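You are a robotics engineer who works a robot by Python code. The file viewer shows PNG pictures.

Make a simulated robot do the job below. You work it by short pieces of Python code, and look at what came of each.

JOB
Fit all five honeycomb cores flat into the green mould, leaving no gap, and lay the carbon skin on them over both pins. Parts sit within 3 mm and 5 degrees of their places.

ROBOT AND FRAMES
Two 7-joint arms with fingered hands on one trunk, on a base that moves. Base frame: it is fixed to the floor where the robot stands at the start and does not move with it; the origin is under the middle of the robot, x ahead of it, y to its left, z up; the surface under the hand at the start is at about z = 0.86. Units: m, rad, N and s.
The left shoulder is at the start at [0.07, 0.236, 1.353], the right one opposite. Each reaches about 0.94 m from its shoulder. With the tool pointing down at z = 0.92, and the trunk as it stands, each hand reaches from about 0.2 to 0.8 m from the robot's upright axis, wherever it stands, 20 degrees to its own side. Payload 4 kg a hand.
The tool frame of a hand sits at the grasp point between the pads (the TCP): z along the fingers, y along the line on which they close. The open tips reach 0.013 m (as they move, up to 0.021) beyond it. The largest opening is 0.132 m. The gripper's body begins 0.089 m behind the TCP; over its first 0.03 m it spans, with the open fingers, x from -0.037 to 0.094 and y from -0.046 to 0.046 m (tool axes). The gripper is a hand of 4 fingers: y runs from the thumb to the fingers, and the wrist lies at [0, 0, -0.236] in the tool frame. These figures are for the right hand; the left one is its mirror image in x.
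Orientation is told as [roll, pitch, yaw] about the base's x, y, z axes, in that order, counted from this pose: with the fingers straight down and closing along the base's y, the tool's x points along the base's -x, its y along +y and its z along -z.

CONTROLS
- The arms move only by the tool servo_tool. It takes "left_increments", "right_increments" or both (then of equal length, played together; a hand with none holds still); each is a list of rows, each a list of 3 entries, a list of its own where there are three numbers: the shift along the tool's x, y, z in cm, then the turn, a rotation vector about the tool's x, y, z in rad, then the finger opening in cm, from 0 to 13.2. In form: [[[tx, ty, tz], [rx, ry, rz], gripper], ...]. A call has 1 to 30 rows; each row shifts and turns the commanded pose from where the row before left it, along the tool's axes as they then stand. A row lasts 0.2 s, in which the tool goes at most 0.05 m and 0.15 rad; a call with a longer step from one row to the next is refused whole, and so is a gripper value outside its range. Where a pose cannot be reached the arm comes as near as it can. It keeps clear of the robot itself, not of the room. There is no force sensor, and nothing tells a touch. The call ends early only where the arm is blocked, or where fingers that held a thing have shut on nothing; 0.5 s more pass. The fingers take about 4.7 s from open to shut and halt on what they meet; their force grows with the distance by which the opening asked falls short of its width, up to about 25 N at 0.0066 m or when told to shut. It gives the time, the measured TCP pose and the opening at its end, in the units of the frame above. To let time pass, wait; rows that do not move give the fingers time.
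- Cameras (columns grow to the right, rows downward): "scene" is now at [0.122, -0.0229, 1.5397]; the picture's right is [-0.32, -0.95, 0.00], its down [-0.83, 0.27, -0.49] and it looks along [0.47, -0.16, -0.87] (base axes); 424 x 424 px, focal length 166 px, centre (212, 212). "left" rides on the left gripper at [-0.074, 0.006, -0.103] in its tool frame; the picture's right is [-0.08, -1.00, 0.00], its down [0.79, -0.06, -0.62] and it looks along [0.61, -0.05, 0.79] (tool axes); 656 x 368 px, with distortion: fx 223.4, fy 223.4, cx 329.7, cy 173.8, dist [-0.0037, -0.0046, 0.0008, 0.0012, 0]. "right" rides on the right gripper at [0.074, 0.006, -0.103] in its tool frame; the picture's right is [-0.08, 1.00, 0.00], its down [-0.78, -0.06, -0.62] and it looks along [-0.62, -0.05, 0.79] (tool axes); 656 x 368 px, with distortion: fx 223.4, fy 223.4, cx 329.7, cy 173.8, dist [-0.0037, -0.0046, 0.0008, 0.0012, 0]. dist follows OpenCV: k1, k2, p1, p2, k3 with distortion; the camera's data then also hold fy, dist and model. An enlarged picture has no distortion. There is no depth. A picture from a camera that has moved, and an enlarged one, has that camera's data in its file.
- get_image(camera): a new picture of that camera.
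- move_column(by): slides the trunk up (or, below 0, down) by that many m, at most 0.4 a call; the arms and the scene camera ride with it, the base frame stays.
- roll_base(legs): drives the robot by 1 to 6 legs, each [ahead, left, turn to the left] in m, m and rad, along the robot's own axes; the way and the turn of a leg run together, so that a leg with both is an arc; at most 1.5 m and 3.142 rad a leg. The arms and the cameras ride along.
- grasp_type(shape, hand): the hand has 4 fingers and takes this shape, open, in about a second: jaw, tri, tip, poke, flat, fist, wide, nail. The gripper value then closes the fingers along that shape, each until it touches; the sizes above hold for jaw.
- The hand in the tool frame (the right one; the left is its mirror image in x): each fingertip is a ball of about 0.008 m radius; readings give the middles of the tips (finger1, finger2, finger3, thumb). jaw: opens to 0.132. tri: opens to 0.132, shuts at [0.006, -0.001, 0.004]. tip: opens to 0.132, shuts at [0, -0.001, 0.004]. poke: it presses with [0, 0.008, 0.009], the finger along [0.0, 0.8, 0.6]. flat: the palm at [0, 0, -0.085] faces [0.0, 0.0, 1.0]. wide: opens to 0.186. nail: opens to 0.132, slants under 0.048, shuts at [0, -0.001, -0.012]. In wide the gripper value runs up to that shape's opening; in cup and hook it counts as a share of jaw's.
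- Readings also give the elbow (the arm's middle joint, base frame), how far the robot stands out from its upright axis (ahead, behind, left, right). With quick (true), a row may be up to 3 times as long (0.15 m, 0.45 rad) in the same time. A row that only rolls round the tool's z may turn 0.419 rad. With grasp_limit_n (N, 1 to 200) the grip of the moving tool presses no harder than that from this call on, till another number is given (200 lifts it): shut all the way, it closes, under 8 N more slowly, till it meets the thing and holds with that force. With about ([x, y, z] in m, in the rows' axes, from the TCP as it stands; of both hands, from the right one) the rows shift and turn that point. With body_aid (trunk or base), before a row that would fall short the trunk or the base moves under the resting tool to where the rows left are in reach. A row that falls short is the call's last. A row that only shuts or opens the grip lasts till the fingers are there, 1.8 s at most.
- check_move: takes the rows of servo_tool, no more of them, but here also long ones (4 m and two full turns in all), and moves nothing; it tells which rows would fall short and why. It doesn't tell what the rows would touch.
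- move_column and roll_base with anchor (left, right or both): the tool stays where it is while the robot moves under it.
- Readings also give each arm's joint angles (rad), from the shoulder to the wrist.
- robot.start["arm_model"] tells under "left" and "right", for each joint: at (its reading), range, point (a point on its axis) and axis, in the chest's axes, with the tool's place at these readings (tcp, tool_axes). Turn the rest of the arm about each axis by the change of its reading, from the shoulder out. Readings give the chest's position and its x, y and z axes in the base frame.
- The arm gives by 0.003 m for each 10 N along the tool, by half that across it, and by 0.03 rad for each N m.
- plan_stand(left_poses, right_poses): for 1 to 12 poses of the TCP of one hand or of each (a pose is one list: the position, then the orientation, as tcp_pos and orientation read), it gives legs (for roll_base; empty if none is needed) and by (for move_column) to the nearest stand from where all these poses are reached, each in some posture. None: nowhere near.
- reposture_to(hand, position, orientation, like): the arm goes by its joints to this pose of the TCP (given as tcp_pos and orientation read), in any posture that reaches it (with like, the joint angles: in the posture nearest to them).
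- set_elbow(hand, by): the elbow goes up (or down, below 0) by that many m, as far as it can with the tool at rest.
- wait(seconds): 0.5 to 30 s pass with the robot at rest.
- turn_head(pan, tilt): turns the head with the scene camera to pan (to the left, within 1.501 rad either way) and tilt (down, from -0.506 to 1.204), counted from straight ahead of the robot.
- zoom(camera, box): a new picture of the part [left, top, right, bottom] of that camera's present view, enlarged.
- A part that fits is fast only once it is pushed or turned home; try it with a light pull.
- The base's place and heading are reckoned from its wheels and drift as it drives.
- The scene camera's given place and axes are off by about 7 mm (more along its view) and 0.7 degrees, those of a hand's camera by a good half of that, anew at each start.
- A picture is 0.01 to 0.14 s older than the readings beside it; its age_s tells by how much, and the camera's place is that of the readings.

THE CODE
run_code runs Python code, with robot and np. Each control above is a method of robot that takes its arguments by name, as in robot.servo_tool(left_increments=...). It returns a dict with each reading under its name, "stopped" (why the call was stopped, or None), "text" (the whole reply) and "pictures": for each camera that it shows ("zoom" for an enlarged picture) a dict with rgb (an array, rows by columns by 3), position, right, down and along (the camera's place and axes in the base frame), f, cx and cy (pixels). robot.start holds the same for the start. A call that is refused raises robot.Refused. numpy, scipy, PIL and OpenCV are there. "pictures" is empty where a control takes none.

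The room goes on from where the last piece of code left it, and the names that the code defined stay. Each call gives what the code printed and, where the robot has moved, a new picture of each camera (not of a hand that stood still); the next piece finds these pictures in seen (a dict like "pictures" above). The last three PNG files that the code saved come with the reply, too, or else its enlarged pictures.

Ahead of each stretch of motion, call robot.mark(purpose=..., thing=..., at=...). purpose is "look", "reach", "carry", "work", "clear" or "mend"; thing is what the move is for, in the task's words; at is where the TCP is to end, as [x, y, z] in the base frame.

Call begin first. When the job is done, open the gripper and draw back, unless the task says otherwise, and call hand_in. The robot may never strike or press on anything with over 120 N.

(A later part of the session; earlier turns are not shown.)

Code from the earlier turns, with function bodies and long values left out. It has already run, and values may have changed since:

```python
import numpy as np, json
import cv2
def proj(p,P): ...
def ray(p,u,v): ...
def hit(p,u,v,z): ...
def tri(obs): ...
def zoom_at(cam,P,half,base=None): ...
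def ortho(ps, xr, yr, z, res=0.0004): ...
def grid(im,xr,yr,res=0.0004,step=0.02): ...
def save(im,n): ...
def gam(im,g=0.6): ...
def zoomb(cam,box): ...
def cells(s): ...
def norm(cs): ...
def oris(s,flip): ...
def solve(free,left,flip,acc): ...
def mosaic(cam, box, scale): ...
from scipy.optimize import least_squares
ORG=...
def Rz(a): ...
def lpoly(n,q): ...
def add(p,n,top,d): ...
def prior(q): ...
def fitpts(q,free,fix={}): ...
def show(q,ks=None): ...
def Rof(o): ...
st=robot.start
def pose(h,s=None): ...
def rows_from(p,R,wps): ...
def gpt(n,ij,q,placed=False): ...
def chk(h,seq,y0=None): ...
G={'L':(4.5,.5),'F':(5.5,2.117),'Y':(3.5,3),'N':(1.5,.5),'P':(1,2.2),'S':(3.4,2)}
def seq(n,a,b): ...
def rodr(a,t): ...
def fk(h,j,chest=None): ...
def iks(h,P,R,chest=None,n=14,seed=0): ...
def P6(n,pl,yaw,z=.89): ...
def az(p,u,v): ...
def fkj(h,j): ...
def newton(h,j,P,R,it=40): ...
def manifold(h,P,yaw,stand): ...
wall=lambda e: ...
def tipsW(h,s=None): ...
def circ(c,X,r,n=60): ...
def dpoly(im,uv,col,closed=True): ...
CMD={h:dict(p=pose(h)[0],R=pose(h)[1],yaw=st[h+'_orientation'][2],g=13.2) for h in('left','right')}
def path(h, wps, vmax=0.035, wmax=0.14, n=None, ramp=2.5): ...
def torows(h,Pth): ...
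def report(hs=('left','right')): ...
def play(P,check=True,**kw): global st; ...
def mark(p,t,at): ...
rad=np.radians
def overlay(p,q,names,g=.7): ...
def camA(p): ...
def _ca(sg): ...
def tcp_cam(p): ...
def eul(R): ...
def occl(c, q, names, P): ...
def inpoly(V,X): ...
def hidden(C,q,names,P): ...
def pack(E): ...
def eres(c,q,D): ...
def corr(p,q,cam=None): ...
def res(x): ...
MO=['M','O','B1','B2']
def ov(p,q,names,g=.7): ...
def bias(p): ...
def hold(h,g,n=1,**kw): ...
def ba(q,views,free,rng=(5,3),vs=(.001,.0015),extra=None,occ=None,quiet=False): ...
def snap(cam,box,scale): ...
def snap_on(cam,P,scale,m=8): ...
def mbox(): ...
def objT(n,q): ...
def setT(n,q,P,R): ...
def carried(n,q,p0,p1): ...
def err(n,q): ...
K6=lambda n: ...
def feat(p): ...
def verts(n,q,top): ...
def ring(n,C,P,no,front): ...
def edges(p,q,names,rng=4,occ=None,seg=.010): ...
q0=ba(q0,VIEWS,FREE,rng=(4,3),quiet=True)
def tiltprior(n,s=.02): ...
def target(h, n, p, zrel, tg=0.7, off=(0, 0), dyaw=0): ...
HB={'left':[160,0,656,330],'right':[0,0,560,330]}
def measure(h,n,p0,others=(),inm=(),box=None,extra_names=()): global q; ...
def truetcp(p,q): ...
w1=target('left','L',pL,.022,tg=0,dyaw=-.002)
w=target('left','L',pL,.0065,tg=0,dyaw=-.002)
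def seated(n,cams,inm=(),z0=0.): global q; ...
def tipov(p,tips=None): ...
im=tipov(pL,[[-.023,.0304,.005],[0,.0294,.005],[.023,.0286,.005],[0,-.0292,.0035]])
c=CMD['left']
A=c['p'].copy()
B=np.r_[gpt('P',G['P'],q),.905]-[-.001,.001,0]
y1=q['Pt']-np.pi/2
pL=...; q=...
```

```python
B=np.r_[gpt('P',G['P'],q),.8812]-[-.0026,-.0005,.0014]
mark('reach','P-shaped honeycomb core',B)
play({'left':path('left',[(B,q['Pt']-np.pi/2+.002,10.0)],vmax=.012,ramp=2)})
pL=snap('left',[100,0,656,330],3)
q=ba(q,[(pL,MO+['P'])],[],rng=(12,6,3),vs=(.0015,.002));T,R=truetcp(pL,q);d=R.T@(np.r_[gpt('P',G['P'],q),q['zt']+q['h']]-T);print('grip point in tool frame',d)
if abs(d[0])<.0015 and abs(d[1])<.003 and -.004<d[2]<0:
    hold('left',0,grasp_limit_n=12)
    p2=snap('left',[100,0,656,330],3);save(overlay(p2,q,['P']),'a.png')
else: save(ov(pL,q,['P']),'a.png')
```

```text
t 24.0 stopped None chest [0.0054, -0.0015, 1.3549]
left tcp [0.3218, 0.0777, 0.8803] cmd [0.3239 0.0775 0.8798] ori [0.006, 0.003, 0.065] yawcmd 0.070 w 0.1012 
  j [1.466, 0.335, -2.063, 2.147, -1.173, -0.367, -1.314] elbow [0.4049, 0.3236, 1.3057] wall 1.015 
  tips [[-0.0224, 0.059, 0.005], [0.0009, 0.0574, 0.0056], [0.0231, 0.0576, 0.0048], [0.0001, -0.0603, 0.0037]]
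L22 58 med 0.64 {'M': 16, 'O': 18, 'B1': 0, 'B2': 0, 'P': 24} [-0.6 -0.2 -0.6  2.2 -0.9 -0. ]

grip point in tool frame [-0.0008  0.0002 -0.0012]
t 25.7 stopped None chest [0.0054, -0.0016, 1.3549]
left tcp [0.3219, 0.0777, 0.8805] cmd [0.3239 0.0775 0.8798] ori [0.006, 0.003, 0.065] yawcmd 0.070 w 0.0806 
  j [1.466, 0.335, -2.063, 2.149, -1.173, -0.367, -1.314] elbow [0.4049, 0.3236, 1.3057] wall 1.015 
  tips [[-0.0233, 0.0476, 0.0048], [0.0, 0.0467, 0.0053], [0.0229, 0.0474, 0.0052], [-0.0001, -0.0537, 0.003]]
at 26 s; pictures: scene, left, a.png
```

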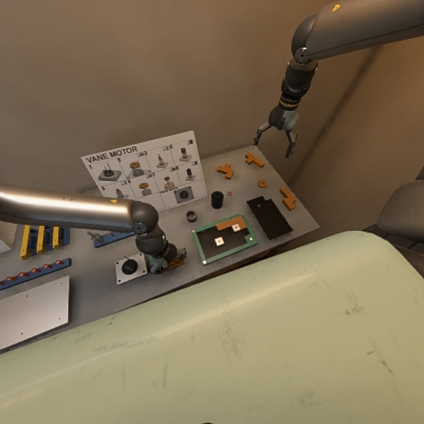

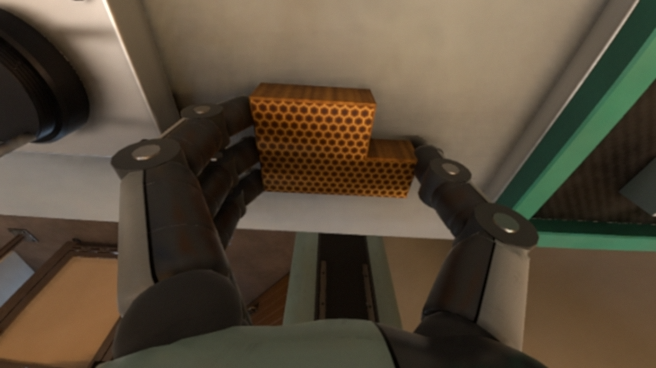

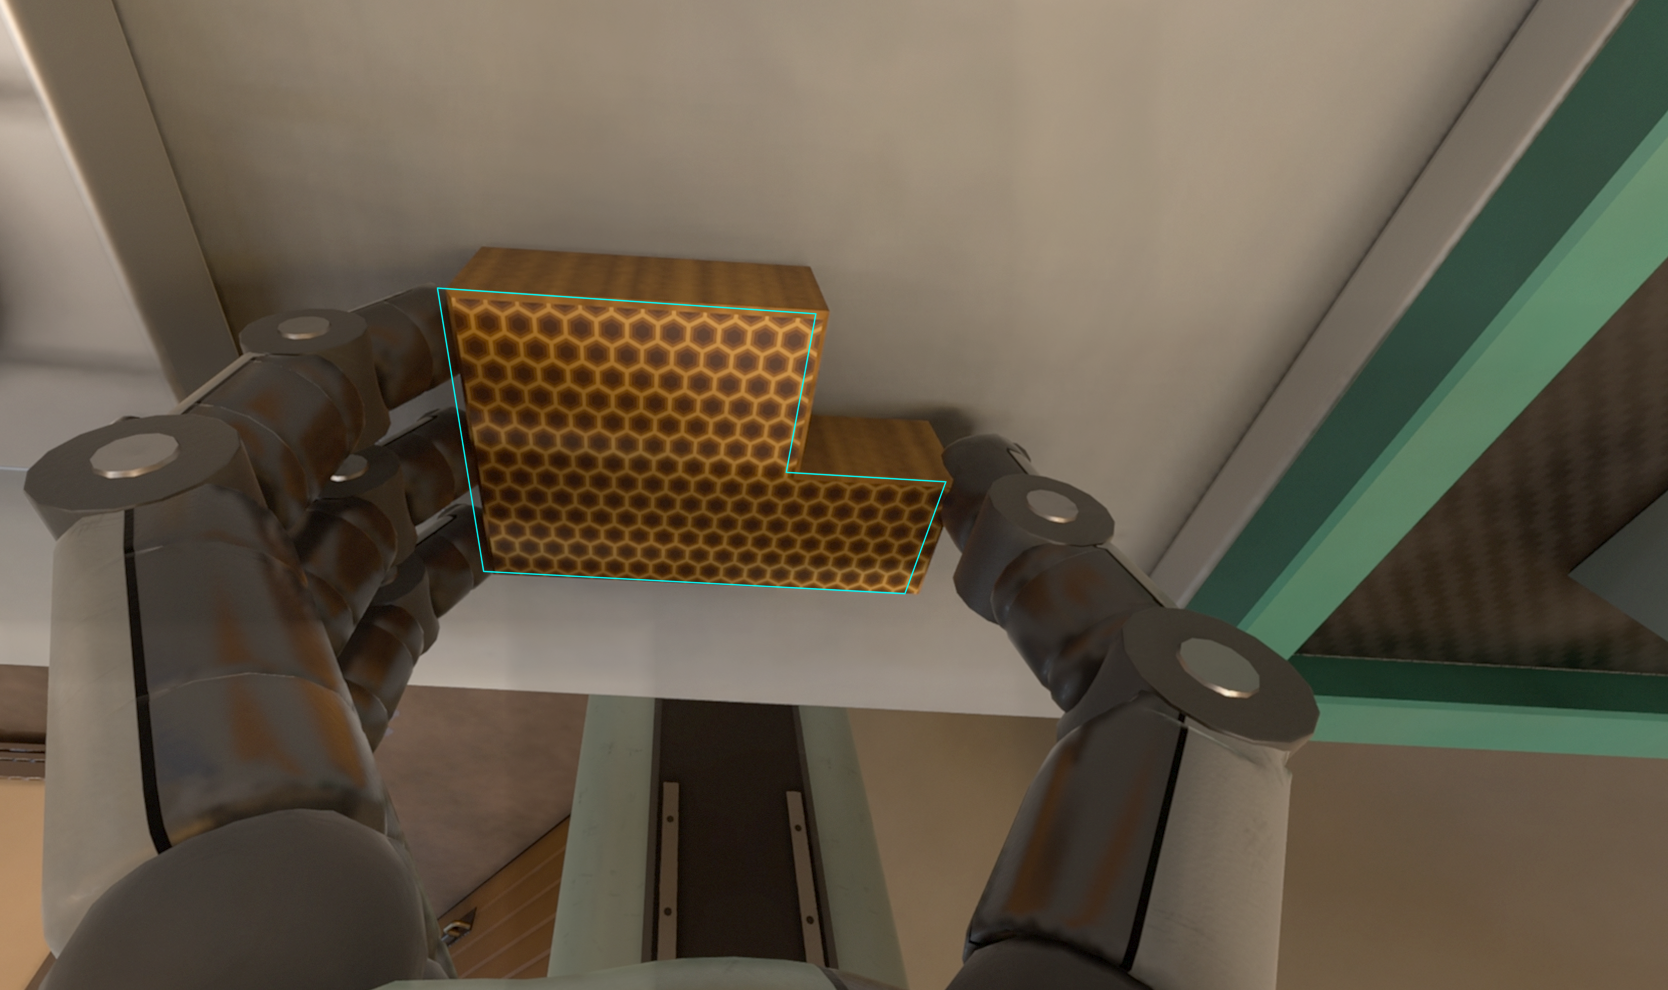

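```python
def inhand(n,p,pprev,ref=MO,shift=None):
    global q
    # the hand has not moved between the two pictures
    q=ba(q,[(p,ref)],[],rng=(12,6,3),vs=(.0015,.002),quiet=True) if ref else q
    if shift is not None: q[n+'x']+=shift[0];q[n+'y']+=shift[1]
    q=ba(q,[(p,list(ref)+[n])],[n+'x',n+'y',n+'t'],rng=(14,6,3),vs=(.0015,.002))
def place_pose(h,n,p,zrel,turn,b):
    T,R=truetcp(p,q);P,Ro=objT(n,q);dt=(q['Mt']-q[n+'t']-turn+np.pi)%(2*np.pi)-np.pi+turn
    return np.r_[gpt(n,ORG[n],q,1),q['zf']+zrel]+Rz(dt)@(T-P)-b,CMD[h]['yaw']+dt
inhand('P',p2,pL)
B,y1=place_pose('left','P',p2,.026,-np.pi/2,np.array([-.0025,-.0008,.0012]));print(B,y1)
c=CMD['left'];A=c['p'].copy();y0=c['yaw']
mark('carry','P-shaped honeycomb core',B)
if play({'left':path('left',[(A+[0,-.002,.038],y0-.04,0),(np.r_[(A+B)[:2]/2+[0,.015],.942],(y0+y1)/2,0),(B+[0,.004,.016],y1+.04,0),(B,y1,0)],vmax=.025)}):
    P_,R_=objT('P',q);setT('P',q,P_,R_);HB['left']=[60,0,656,330]
    pL=measure('left','P',p2,['right','scene'],inm=['L'])
```

```text
L23 34 med 0.42 {'M': 16, 'O': 18, 'B1': 0, 'B2': 0, 'P': 0} [-2.  -2.1 -2.2  1.5 -0.1 -0.3]
Px 0.3889±0.0000; Py -14.3643±0.0000; Pt -38.4275±0.0000
[-9.9385 10.0505  0.9185] 0.85758071295049
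Traceback (most recent call last):
  File "code31", line 15, in <module>
    if play({'left':path('left',[(A+[0,-.002,.038],y0-.04,0),(np.r_[(A+B)[:2]/2+[0,.015],.942],(y0+y1)/2,0),(B+[0,.004,.016],y1+.04,0),(B,y1,0)],vmax=.025)}):
       ~~~~^^^^^^^^^^^^^^^^^^^^^^^^^^^^^^^^^^^^^^^^^^^^^^^^^^^^^^^^^^^^^^^^^^^^^^^^^^^^^^^^^^^^^^^^^^^^^^^^^^^^^^^^^^^^^^^^^^^^^^^^^^^^^^^^^^^^^^^^^^^^^^^^^^
  File "code15", line 23, in play
    t=robot.check_move(**a)['text']
      ~~~~~~~~~~~~~~~~^^^^^
Refused: the rows must be a list of 1 to 30 entries
at 26 s; pictures: none, as the robot has not moved
```

```python
for k in('Px','Py','Pt'): q[k]=q0[k]
def posprior(n,s=.004,a=.04):
    ref={k:q[k] for k in K6(n) if k in q}
    return lambda qq:[(qq[k]-v)/(s if k[-1] in 'xyz' else a) for k,v in ref.items()]
def tiltprior(n,s=.02):
    f=posprior(n,.006,.06);return lambda qq:[qq[n+'a']/s,qq[n+'b']/s]+f(qq)
_play=play
def play(P,**kw):
    for h,p in P.items():
        assert len(p)<=30 and p[:,2].min()>.872 and .2<p[:,0].min() and p[:,0].max()<.8 and np.abs(p[:,1]).max()<.62,('bad path',len(p))
    return _play(P,**kw)
def inhand(n,p,pprev,shift=None):
    global q
    for k in('position','right','down','along'): p[k]=pprev[k]
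    p['id']=pprev['id'];keep={k:v for k,v in q.items() if k.startswith(p['id']+'_')}
    if shift is not None: q[n+'x']+=shift[0];q[n+'y']+=shift[1]
    ks_=[n+'x',n+'y',n+'t'];pp=posprior(n)
    for r in(14,6,3):
        E=edges(p,q,[n],r);D=pack(E);c=corr(p,q)
        s=least_squares(lambda x:(lambda qq:np.r_[eres(c,qq,D),pp(qq)])(dict(q,**dict(zip(ks_,x)))),[q[k] for k in ks_],loss='soft_l1',f_scale=r/4,x_scale=.001);q=dict(q,**dict(zip(ks_,s.x)))
    p['_E']=E;print('inhand',len(E),np.median(np.abs(s.fun)),s.x)
inhand('P',p2,pL,shift=(0,-.002))
B,y1=place_pose('left','P',p2,.026,-np.pi/2,np.array([-.0025,-.0008,.0012]));print(B,y1)
save(ov(p2,q,['P'])[150:700,300:1100],'a.png')
```

```text
inhand 23 0.23166917287015953 [0.324  0.09   1.6481]
[ 0.3344 -0.0796  0.9197] -1.5188999964912437
at 26 s; pictures: a.png
```

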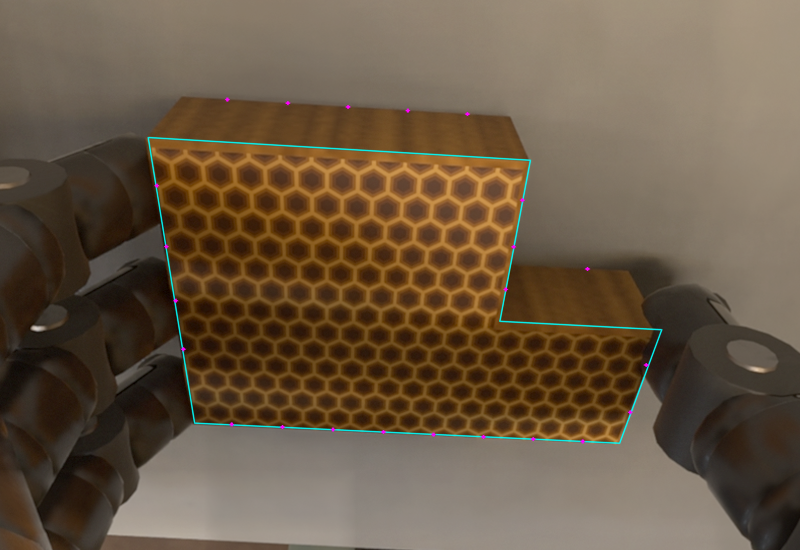

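```python
c=CMD['left'];A=c['p'].copy();y0=c['yaw']
mark('carry','P-shaped honeycomb core',B)
if play({'left':path('left',[(A+[0,-.002,.038],y0-.04,0),(np.r_[(A+B)[:2]/2+[0,.015],.942],(y0+y1)/2,0),(B+[0,.004,.016],y1+.04,0),(B,y1,0)],vmax=.025)}):
    P_,R_=objT('P',q);setT('P',q,P_,R_);HB['left']=[60,0,656,330]
    pL=measure('left','P',p2,['right','scene'],inm=['L'])
```

```text
t 29.2 stopped None chest [0.0049, -0.0013, 1.3559]
left tcp [0.3326, -0.0799, 0.921] cmd [ 0.3344 -0.0796  0.9197] ori [0.002, 0.005, -1.516] yawcmd -1.519 w 0.0797 
  j [1.621, -0.136, -2.011, 1.859, -1.133, -0.079, -2.693] elbow [0.4093, 0.159, 1.3591] wall 0.873 
  tips [[-0.0233, 0.0476, 0.0048], [0.0, 0.0467, 0.0053], [0.0229, 0.0474, 0.0052], [-0.0001, -0.0537, 0.003]]
L24 54 med 0.18 {'M': 11, 'O': 14, 'B1': 8, 'B2': 0, 'P': 21} [-1.4 -0.1  0.2  0.4  0.4 -0.1]
R25 148 med 0.15 {'M': 54, 'O': 64, 'B1': 8, 'B2': 7, 'P': 15} [ 0.7 -0.6  0.3  1.1 -0.6  1.9]
S26 89 med 0.84 {'M': 21, 'O': 47, 'B1': 5, 'B2': 8, 'P': 8} [-0.  -0.6 -0.8  0.2  0.   0. ]
Px 0.3445±0.0001; Py -0.0837±0.0001; Pz 0.9005±0.0002; Pa 0.0141±0.0062; Pb 0.0117±0.0052; Pt 0.0695±0.0035
P off (mm, mould axes) [-0.45  0.46 26.02] yaw 0.0099 tilt 0.0141 0.0117 bottom corners z [26.1 25.3 25.9 26.3 26.7 27.1]
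true tcp [ 0.3313 -0.0803  0.9213] minus cmd [-0.0031 -0.0007  0.0016]
at 29 s; pictures: scene, left, a.png, b.png, c.png
```

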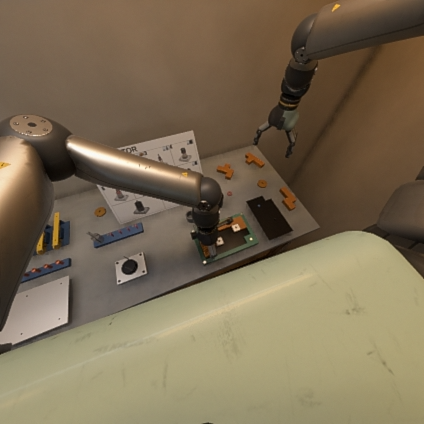

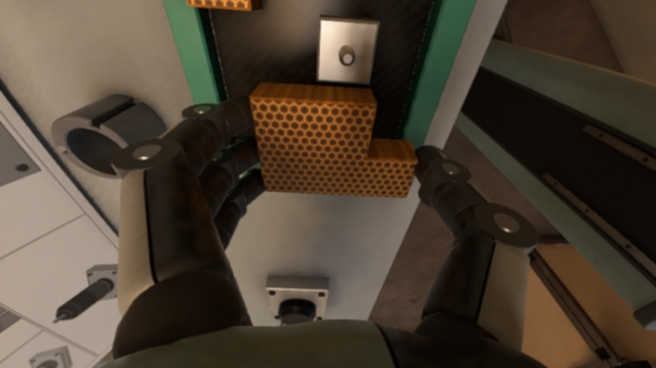

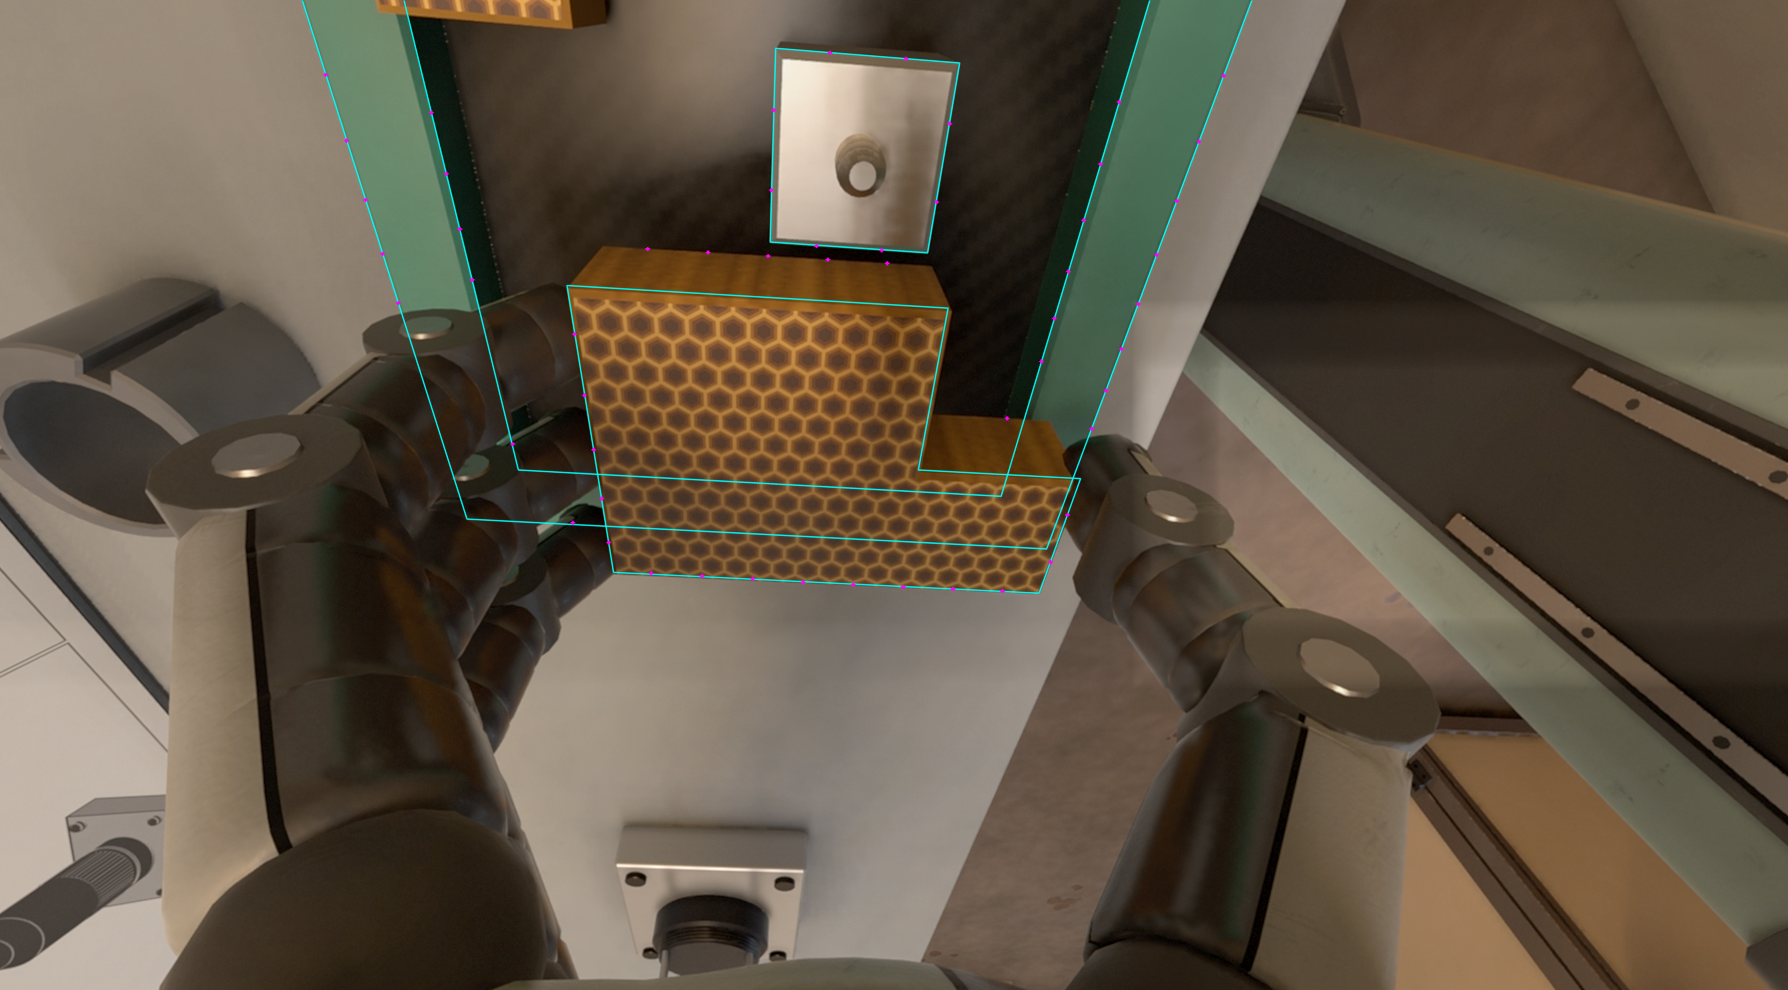

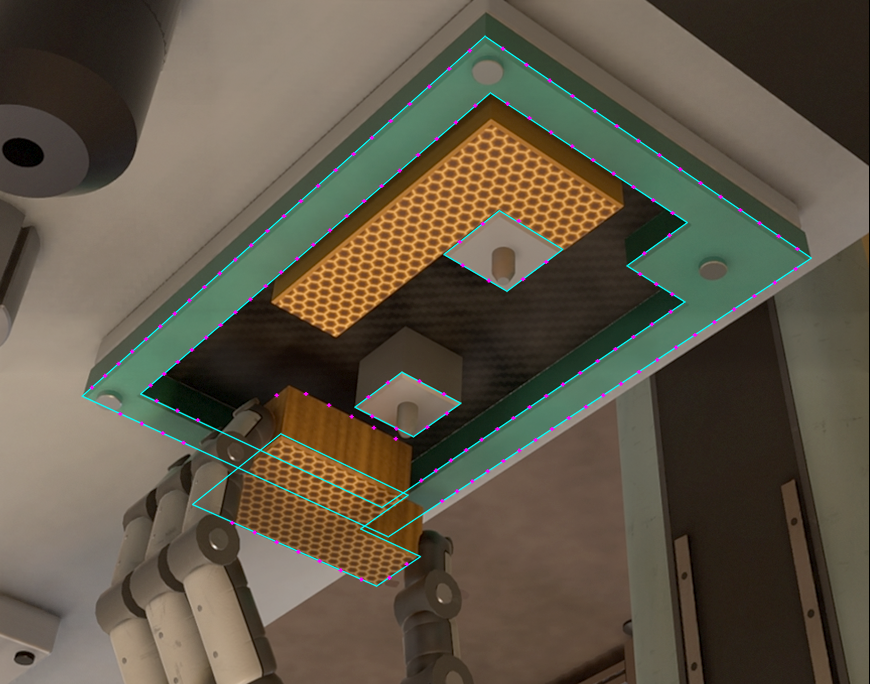

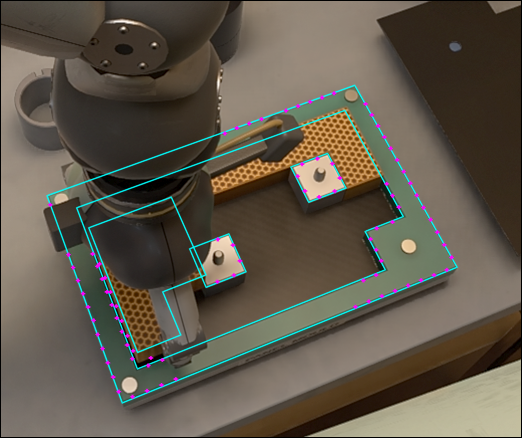

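```python
w1=target('left','P',pL,.0235,tg=.3,dyaw=.002);w=target('left','P',pL,.0065,tg=.3,dyaw=.002)
mark('carry','P-shaped honeycomb core',w[0])
play({'left':path('left',[w1,w],vmax=.004,ramp=2)})
pL=measure('left','P',pL,['right'],inm=['L'])
```

```text
t 30.9 stopped None chest [0.0047, -0.0015, 1.3559]
left tcp [0.3329, -0.0797, 0.9024] cmd [ 0.3348 -0.0799  0.9001] ori [0.003, -0.007, -1.526] yawcmd -1.527 w 0.0797 
  j [1.587, -0.138, -2.047, 1.834, -1.1, -0.117, -2.723] elbow [0.4104, 0.1595, 1.3444] wall 0.874 
  tips [[-0.0233, 0.0476, 0.0048], [0.0, 0.0467, 0.0053], [0.0229, 0.0474, 0.0052], [-0.0001, -0.0537, 0.003]]
L27 54 med 0.19 {'M': 10, 'O': 18, 'B1': 6, 'B2': 0, 'P': 20} [-1.3  0.4 -0.9  0.2  0.9  0.4]
R28 140 med 0.14 {'M': 51, 'O': 62, 'B1': 8, 'B2': 7, 'P': 12} [ 0.8 -0.7  0.3  1.4 -0.6  2. ]
Px 0.3453±0.0001; Py -0.0843±0.0002; Pz 0.8819±0.0002; Pa 0.0022±0.0084; Pb -0.0008±0.0048; Pt 0.0571±0.0037
P off (mm, mould axes) [ 0.31 -0.24  7.36] yaw -0.0025 tilt 0.0022 -0.0008 bottom corners z [7.5 7.3 7.3 7.3 7.3 7.4]
true tcp [ 0.3321 -0.0804  0.902 ] minus cmd [-0.0027 -0.0006  0.0019]
at 31 s; pictures: scene, left, a.png, b.png
```

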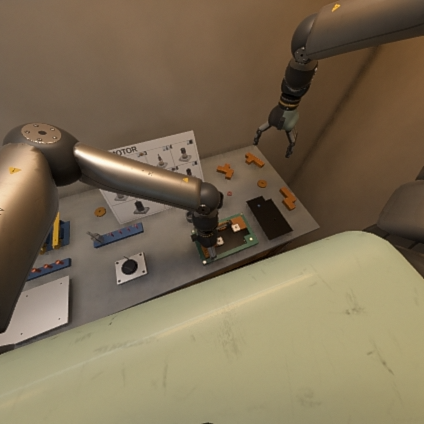

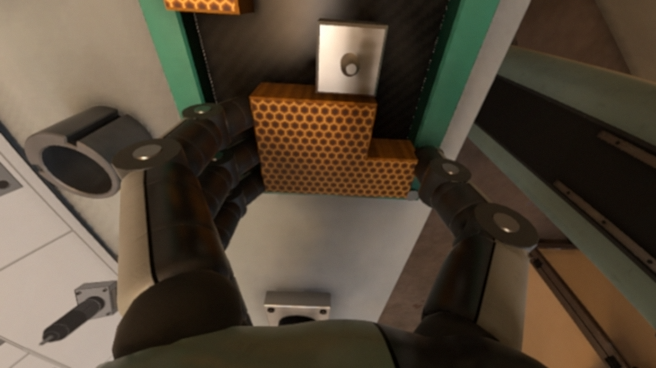

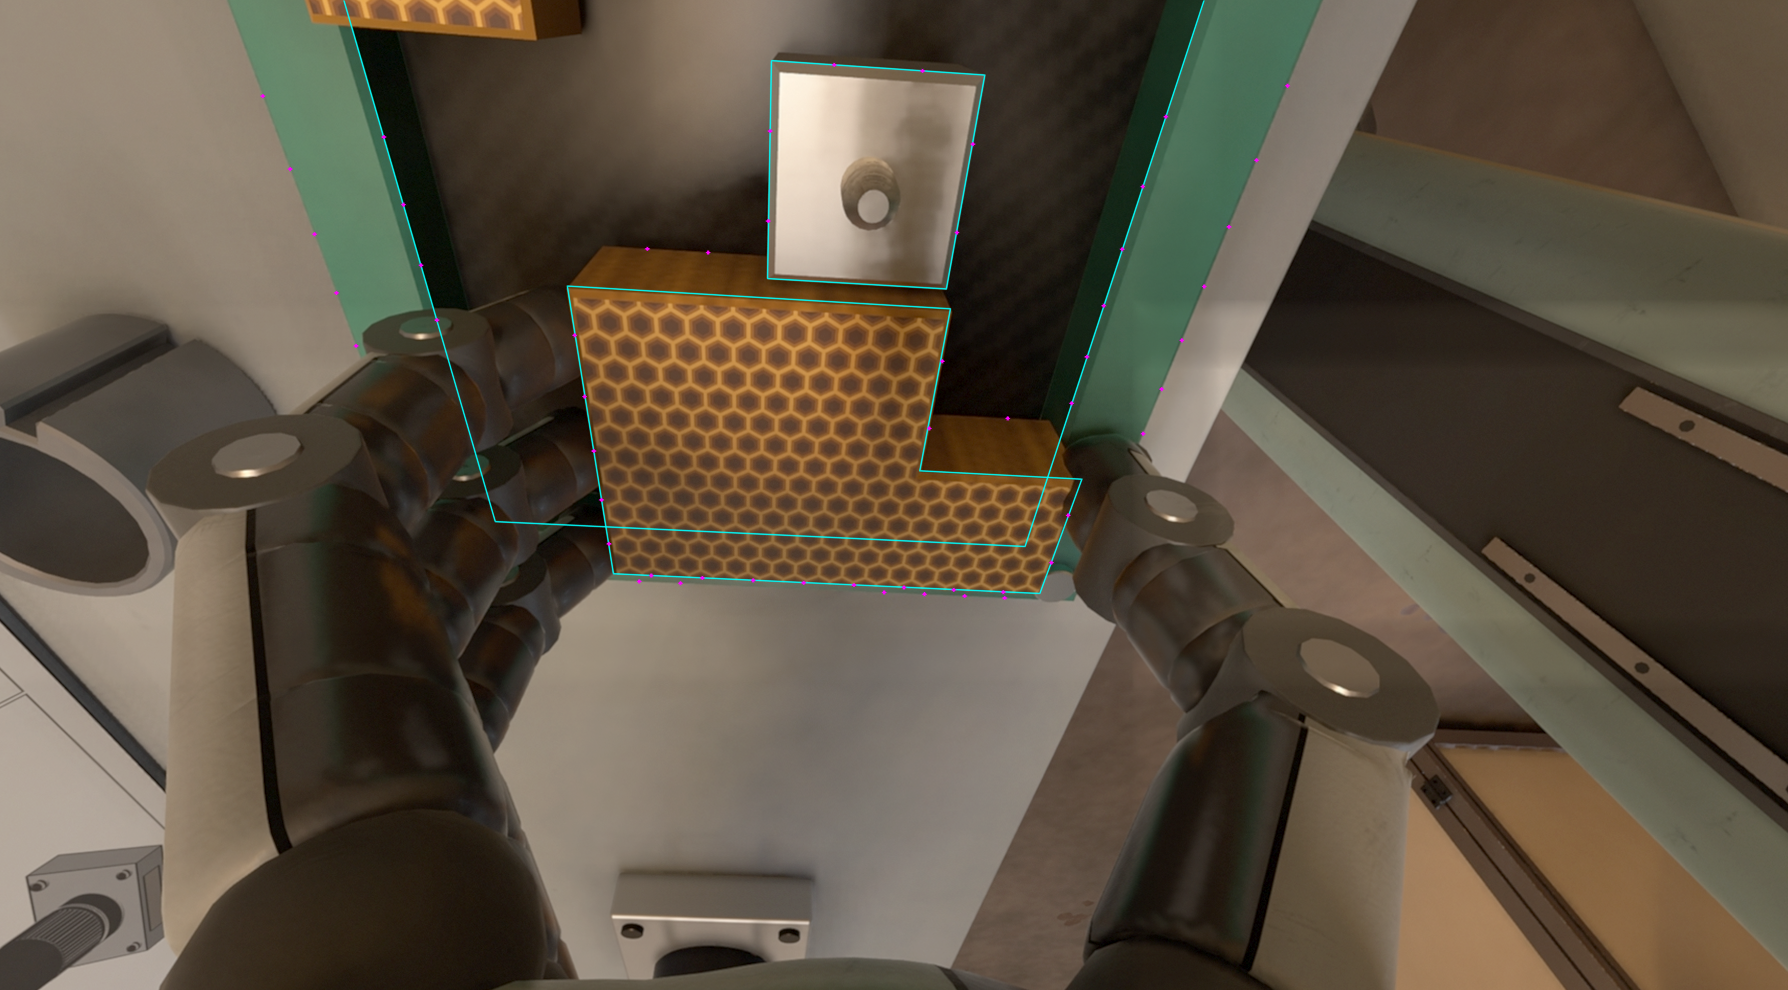

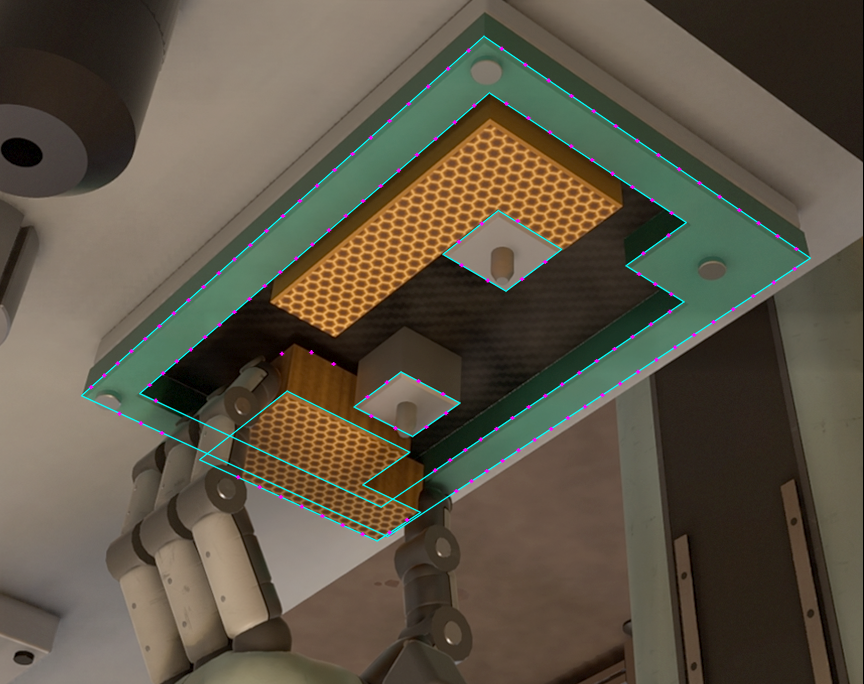

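```python
mark('clear','P-shaped honeycomb core',CMD['left']['p'])
hold('left',9.7)
pL=seated('P',[('left',),'right'],inm=['L'],z0=.0005)
```

```text
t 32.4 stopped None chest [0.0047, -0.0014, 1.3559]
left tcp [0.3329, -0.0794, 0.9024] cmd [ 0.3348 -0.0799  0.9001] ori [0.003, -0.007, -1.526] yawcmd -1.527 w 0.0971 
  j [1.587, -0.138, -2.047, 1.834, -1.1, -0.117, -2.723] elbow [0.4104, 0.1595, 1.3444] wall 0.874 
  tips [[-0.0226, 0.0557, 0.0054], [-0.0001, 0.0569, 0.005], [0.0231, 0.057, 0.0051], [0.0003, -0.0582, 0.0028]]
L29 56 med 0.19 {'M': 10, 'O': 20, 'B1': 6, 'B2': 0, 'P': 20} [-1.3  0.3 -0.9  0.3  0.7  0.8]
R30 152 med 0.14 {'M': 51, 'O': 71, 'B1': 8, 'B2': 7, 'P': 15} [ 0.7 -0.5  0.3  1.2 -0.6  2.1]
Px 0.3450±0.0001; Py -0.0837±0.0002; Pz 0.8752±0.0002; Pa 0.0096±0.0086; Pb 0.0021±0.0049; Pt 0.0596±0.0034
P off (mm, mould axes) [0.04 0.4  0.75] yaw 0.0000 tilt 0.0096 0.0021 bottom corners z [1.  0.4 0.5 0.8 0.8 1.1]
at 32 s; pictures: scene, left, a.png, b.png
```

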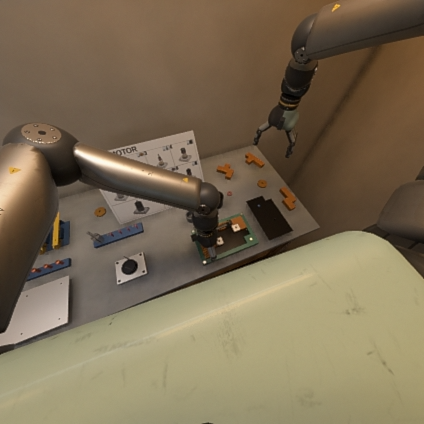

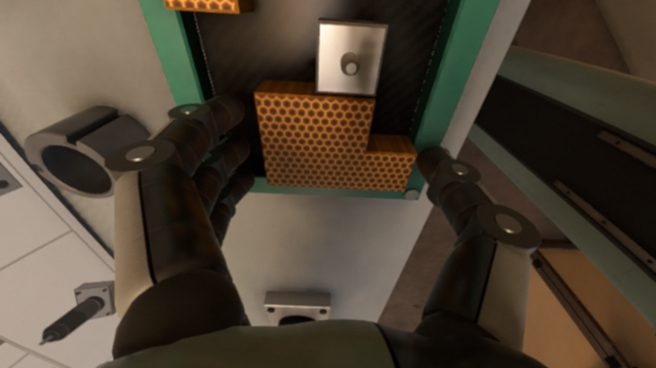

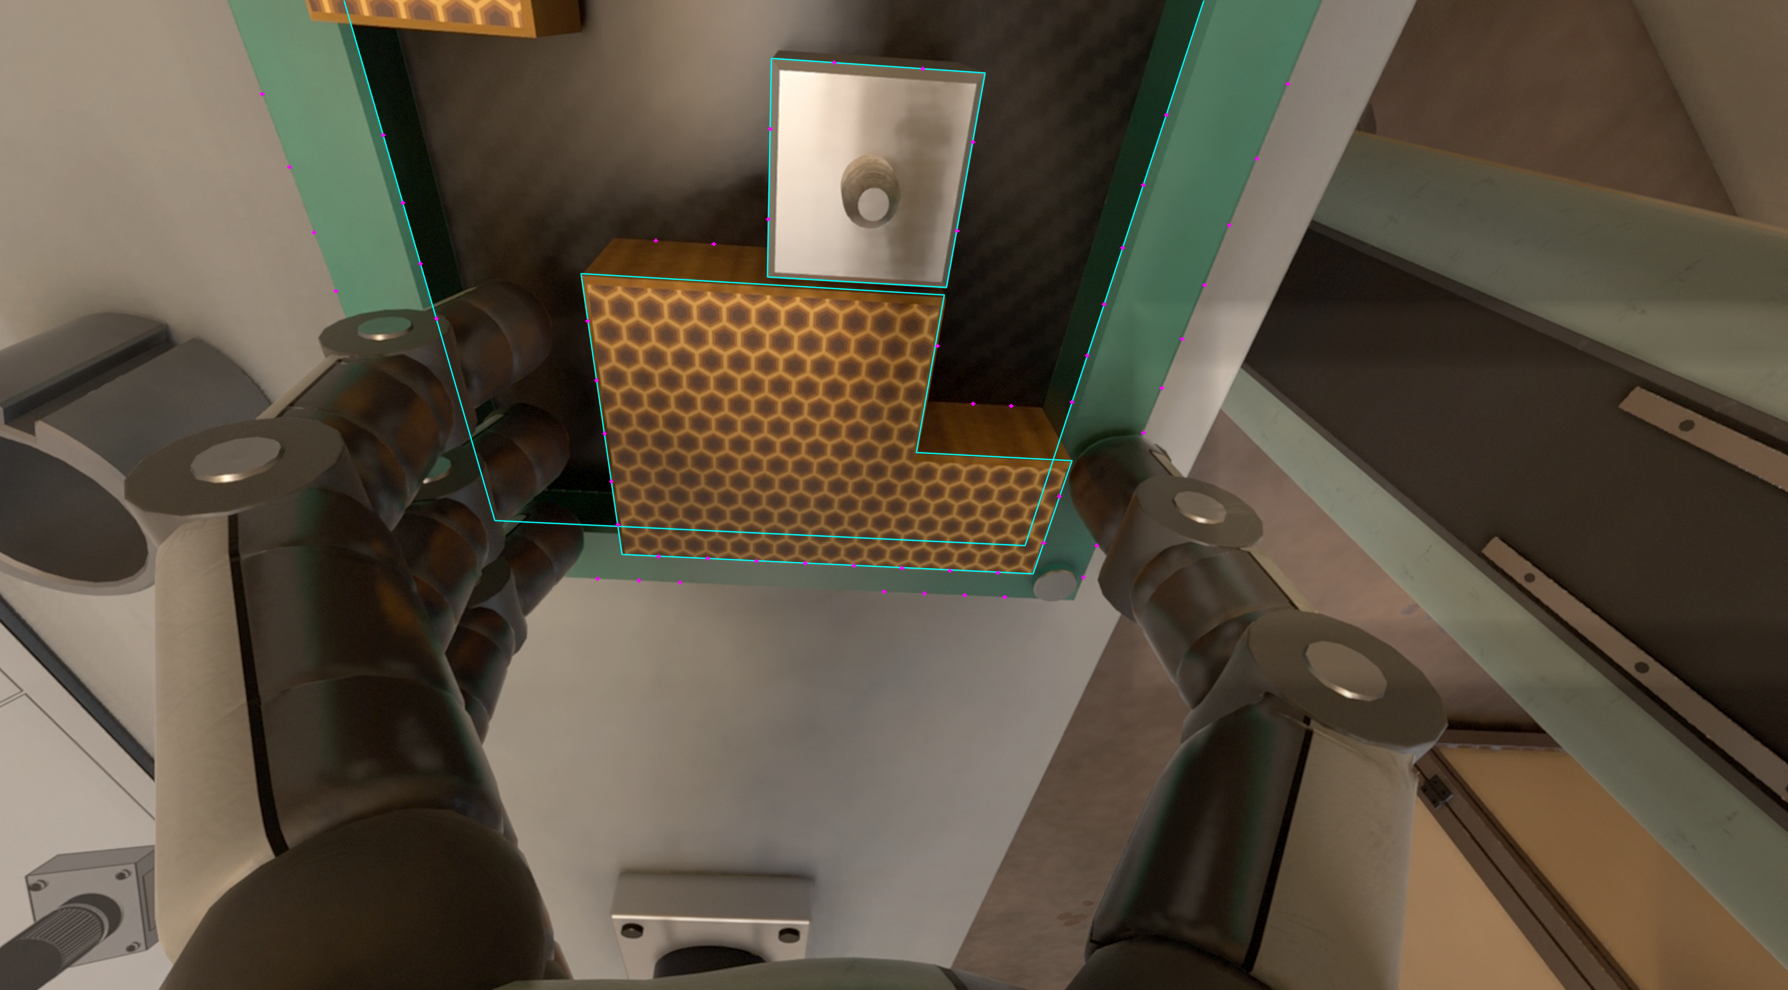

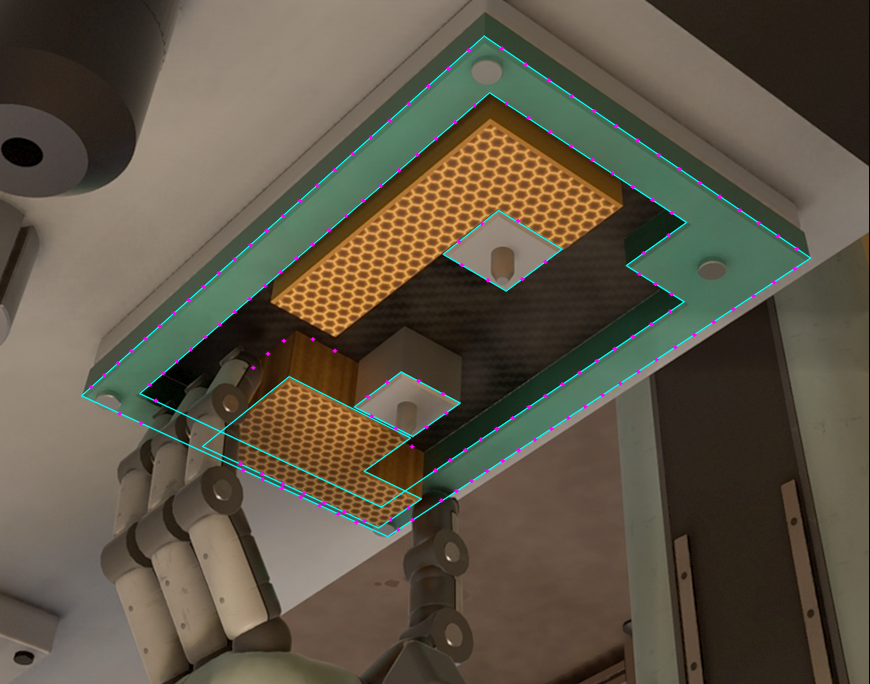

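```python
c=CMD['left'];A=c['p'].copy();B=np.array([.38,.13,1.07])
mark('clear','P-shaped honeycomb core',B)
play({'left':path('left',[(A+[0,0,.04],c['yaw']+.02,10.2),(B,rad(45),13.2)])})
stand=(.085,.015,.05);ch=np.array([stand[0]+.0046,stand[1],1.3537+stand[2]])
j0=np.array(st['right_joint angles'])
for z in(1.0,1.08):
    o=sorted(manifold('right',[*gpt('F',G['F'],q),z],139.8,stand),key=lambda a:a[0][2]);e,j1=o[len(o)//2];print(z,len(o),e,j1)
    for t in np.linspace(0,1,9):
        p,R,Pj,_=fkj('right',j0+(j1-j0)*t);print('  ',p+ch,'elbow',Pj[3]+ch,'wall %.3f %.3f'%(wall(Pj[3]+ch),wall(p+ch)),R[:,2])
for n,pl,yaw,z,dz in [('F',1,3.4,.95,.05),('Y',0,202.9,.88,-.05),('Y',0,202.9,.88,-.08),('Y',0,202.9,.92,-.05),('Y',1,93.4,.95,.05),('N',0,8,.88,.05),('N',0,8,.95,.05),('N',1,93.4,.95,.05),('S',0,183.4,.89,.05),('S',0,183.4,.94,.05),('S',1,93.4,.94,.05),('F',0,139.8,.88,.05)]:
    o=manifold('right',[*gpt(n,G[n],q,pl),z],yaw,(.085,.015,dz))
    if not o: print(n,pl,z,dz,'none');continue
    J=np.array([j for e,j in o]);W=[wall(e) for e,j in o];print(n,pl,z,dz,len(o),'j7 %.2f..%.2f j4 %.2f wall %.3f..%.3f'%(J[:,6].min(),J[:,6].max(),J[:,3].mean(),min(W),max(W)))
```

```text
t 36.8 stopped None chest [0.0034, -0.0008, 1.3534]
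left tcp [0.3777, 0.1303, 1.072] cmd [0.38 0.13 1.07] ori [0.002, -0.002, 0.785] yawcmd 0.785 w 0.1314 
  j [2.011, 0.576, -1.944, 2.34, -1.232, 0.175, -0.632] elbow [0.3528, 0.3988, 1.4705] wall 1.055 
  tips [[-0.0229, 0.0745, 0.0053], [0.0001, 0.0739, 0.0055], [0.0226, 0.0743, 0.0052], [-0.0003, -0.0748, 0.0037]]
1.0 11 [ 0.4548 -0.3977  1.4152] [ 1.6524  0.6155 -2.0611  1.2634 -1.1671  0.1966 -1.7693]
   [ 0.6399 -0.4022  1.1652] elbow [ 0.3615 -0.4399  1.579 ] wall 0.325 0.492 [ 0.007   0.0009 -1.    ]
   [ 0.5897 -0.5511  1.1895] elbow [ 0.2741 -0.5     1.5745] wall 0.230 0.337 [ 0.1097 -0.0117 -0.9939]
   [ 0.5204 -0.6244  1.1465] elbow [ 0.2055 -0.5425  1.5266] wall 0.160 0.240 [ 0.1574  0.0598 -0.9857]
   [ 0.4817 -0.6161  1.0604] elbow [ 0.1757 -0.5647  1.4522] wall 0.126 0.229 [ 0.1697  0.1976 -0.9655]
   [ 0.4892 -0.5432  0.9757] elbow [ 0.1922 -0.5655  1.3762] wall 0.133 0.296 [ 0.1398  0.3505 -0.9261]
   [ 0.5275 -0.4399  0.9248] elbow [ 0.2485 -0.546   1.3235] wall 0.177 0.405 [ 0.0605  0.4505 -0.8907]
   [ 0.5762 -0.3456  0.914 ] elbow [ 0.3264 -0.5089  1.3111] wall 0.248 0.511 [-0.0377  0.4373 -0.8986]
   [ 0.6305 -0.2915  0.9374] elbow [ 0.4024 -0.4581  1.3441] wall 0.329 0.585 [-0.0812  0.2816 -0.9561]
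   [ 0.6986 -0.2905  1.    ] elbow [ 0.4548 -0.3977  1.4152] wall 0.407 0.618 [-0.  0. -1.]
1.08 9 [ 0.4453 -0.4018  1.4696] [ 1.8434  0.6267 -2.1248  1.3476 -1.2374  0.3022 -1.7306]
   [ 0.6399 -0.4022  1.1652] elbow [ 0.3615 -0.4399  1.579 ] wall 0.325 0.492 [ 0.007   0.0009 -1.    ]
   [ 0.5868 -0.5476  1.1957] elbow [ 0.2701 -0.4998  1.5775] wall 0.228 0.339 [ 0.1093 -0.002  -0.994 ]
   [ 0.5193 -0.6132  1.1565] elbow [ 0.1996 -0.5424  1.5293] wall 0.157 0.249 [ 0.1633  0.0901 -0.9825]
   [ 0.4882 -0.5958  1.0766] elbow [ 0.1717 -0.5646  1.4543] wall 0.124 0.249 [ 0.1838  0.2493 -0.9508]
   [ 0.5045 -0.5159  1.0038] elbow [ 0.1934 -0.5657  1.3806] wall 0.134 0.327 [ 0.1542  0.4154 -0.8965]
   [ 0.547  -0.4106  0.9685] elbow [ 0.2554 -0.5467  1.3355] wall 0.180 0.440 [ 0.0653  0.5149 -0.8548]
   [ 0.5936 -0.3205  0.9721] elbow [ 0.3353 -0.5105  1.336 ] wall 0.250 0.541 [-0.0429  0.4873 -0.8722]
   [ 0.6413 -0.2767  1.0067] elbow [ 0.4063 -0.4608  1.3845] wall 0.328 0.603 [-0.0864  0.3081 -0.9475]
   [ 0.6986 -0.2905  1.08  ] elbow [ 0.4453 -0.4018  1.4696] wall 0.399 0.618 [-0.  0. -1.]
F 1 0.95 0.05 10 j7 1.35..1.40 j4 2.45 wall 0.265..0.350
Y 0 0.88 -0.05 8 j7 2.66..2.91 j4 0.33 wall 0.432..0.493
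Y 0 0.88 -0.08 11 j7 2.56..2.97 j4 0.38 wall 0.419..0.494
Y 0 0.92 -0.05 11 j7 2.53..2.96 j4 0.40 wall 0.416..0.489
Y 1 0.95 0.05 3 j7 0.18..0.18 j4 2.49 wall 0.378..0.389
N 0 0.88 0.05 20 j7 -0.17..0.12 j4 1.57 wall 0.150..0.176
N 0 0.95 0.05 21 j7 -0.03..0.08 j4 1.70 wall 0.136..0.147
N 1 0.95 0.05 10 j7 0.10..0.24 j4 2.27 wall 0.437..0.553
S 0 0.89 0.05 20 j7 -2.74..-2.60 j4 2.10 wall 0.136..0.168
S 0 0.94 0.05 21 j7 -2.60..-2.55 j4 2.22 wall 0.130..0.146
S 1 0.94 0.05 10 j7 0.03..0.12 j4 2.41 wall 0.357..0.479
F 0 0.88 0.05 20 j7 -2.47..-1.57 j4 0.93 wall 0.424..0.468
at 37 s; pictures: scene, left
```

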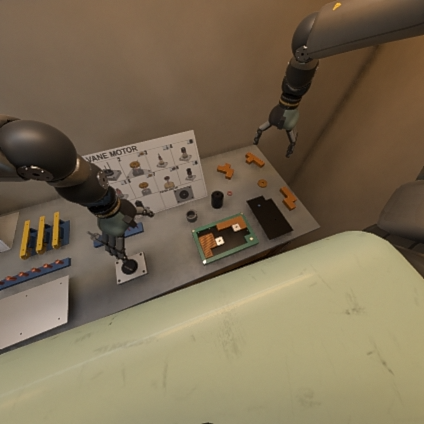

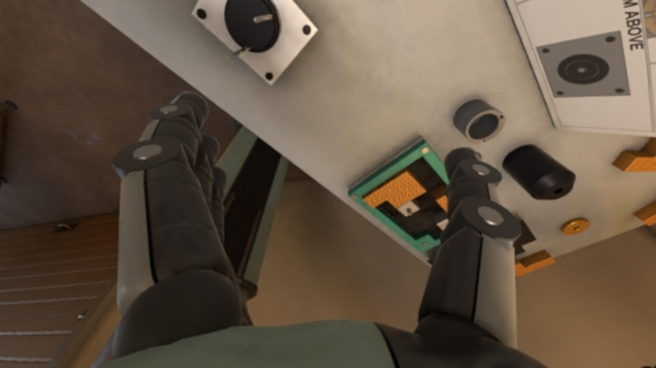

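```python
def resync(hs=('left','right')):
    for h in hs:
        p,R=pose(h);y=st[h+'_orientation'][2];y+=2*np.pi*round((CMD[h]['yaw']-y)/(2*np.pi))
        CMD[h].update(p=p,R=R,yaw=y)
mark('reach','F-shaped honeycomb core',CMD['right']['p']+[.11,0,0])
print(st['robot x, y, heading'])
st=robot.roll_base(legs=[[.11,0,0]]);print(st['text']);resync()
```

```text
[0.0011, 0.0041, 0.0]
time_s: 41.7
left_tcp_pos: [0.465, 0.1305, 1.0723]
left_orientation: [0.003, -0.005, 0.782]
left_grip_width: 0.1314
left_shape: jaw
left_fingertips: [[-0.0229, 0.0745, 0.0053], [0.0001, 0.0739, 0.0055], [0.0226, 0.0743, 0.0052], [0.0004, -0.0747, 0.0034]]
left_joint angles: [2.012, 0.574, -1.944, 2.34, -1.234, 0.175, -0.632]
left_elbow: [0.4411, 0.3992, 1.4755]
right_tcp_pos: [0.6453, -0.4187, 1.1105]
right_orientation: [-0.003, -0.001, 2.426]
right_grip_width: 0.1097
right_shape: jaw
right_fingertips: [[0.0232, 0.0643, 0.0048], [-0.0005, 0.0637, 0.005], [-0.0229, 0.064, 0.0054], [-0.0009, -0.0645, 0.0033]]
right_joint angles: [-0.766, 2.419, 0.414, 1.599, -0.997, 0.555, -1.728]
right_elbow: [0.3635, -0.4576, 1.5277]
trunk travel left (down, up): [-0.833, 0.107]
robot x, y, heading: [0.0836, 0.0012, -0.001]
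stands out: [0.636, 0.288, 0.473, 0.538]
chest position: [0.0908, -0.0018, 1.3544]
chest axes: [[1.0, -0.0006, -0.0035], [0.0006, 1.0, 0.0008], [0.0035, -0.0008, 1.0]]
head pan, tilt: [-0.321, 1.054]
stopped in leg 1: the robot was blocked (the scanner: something stands in the base's way); the commanded pose is now the measured one
at 42 s; pictures: scene, right, left
```

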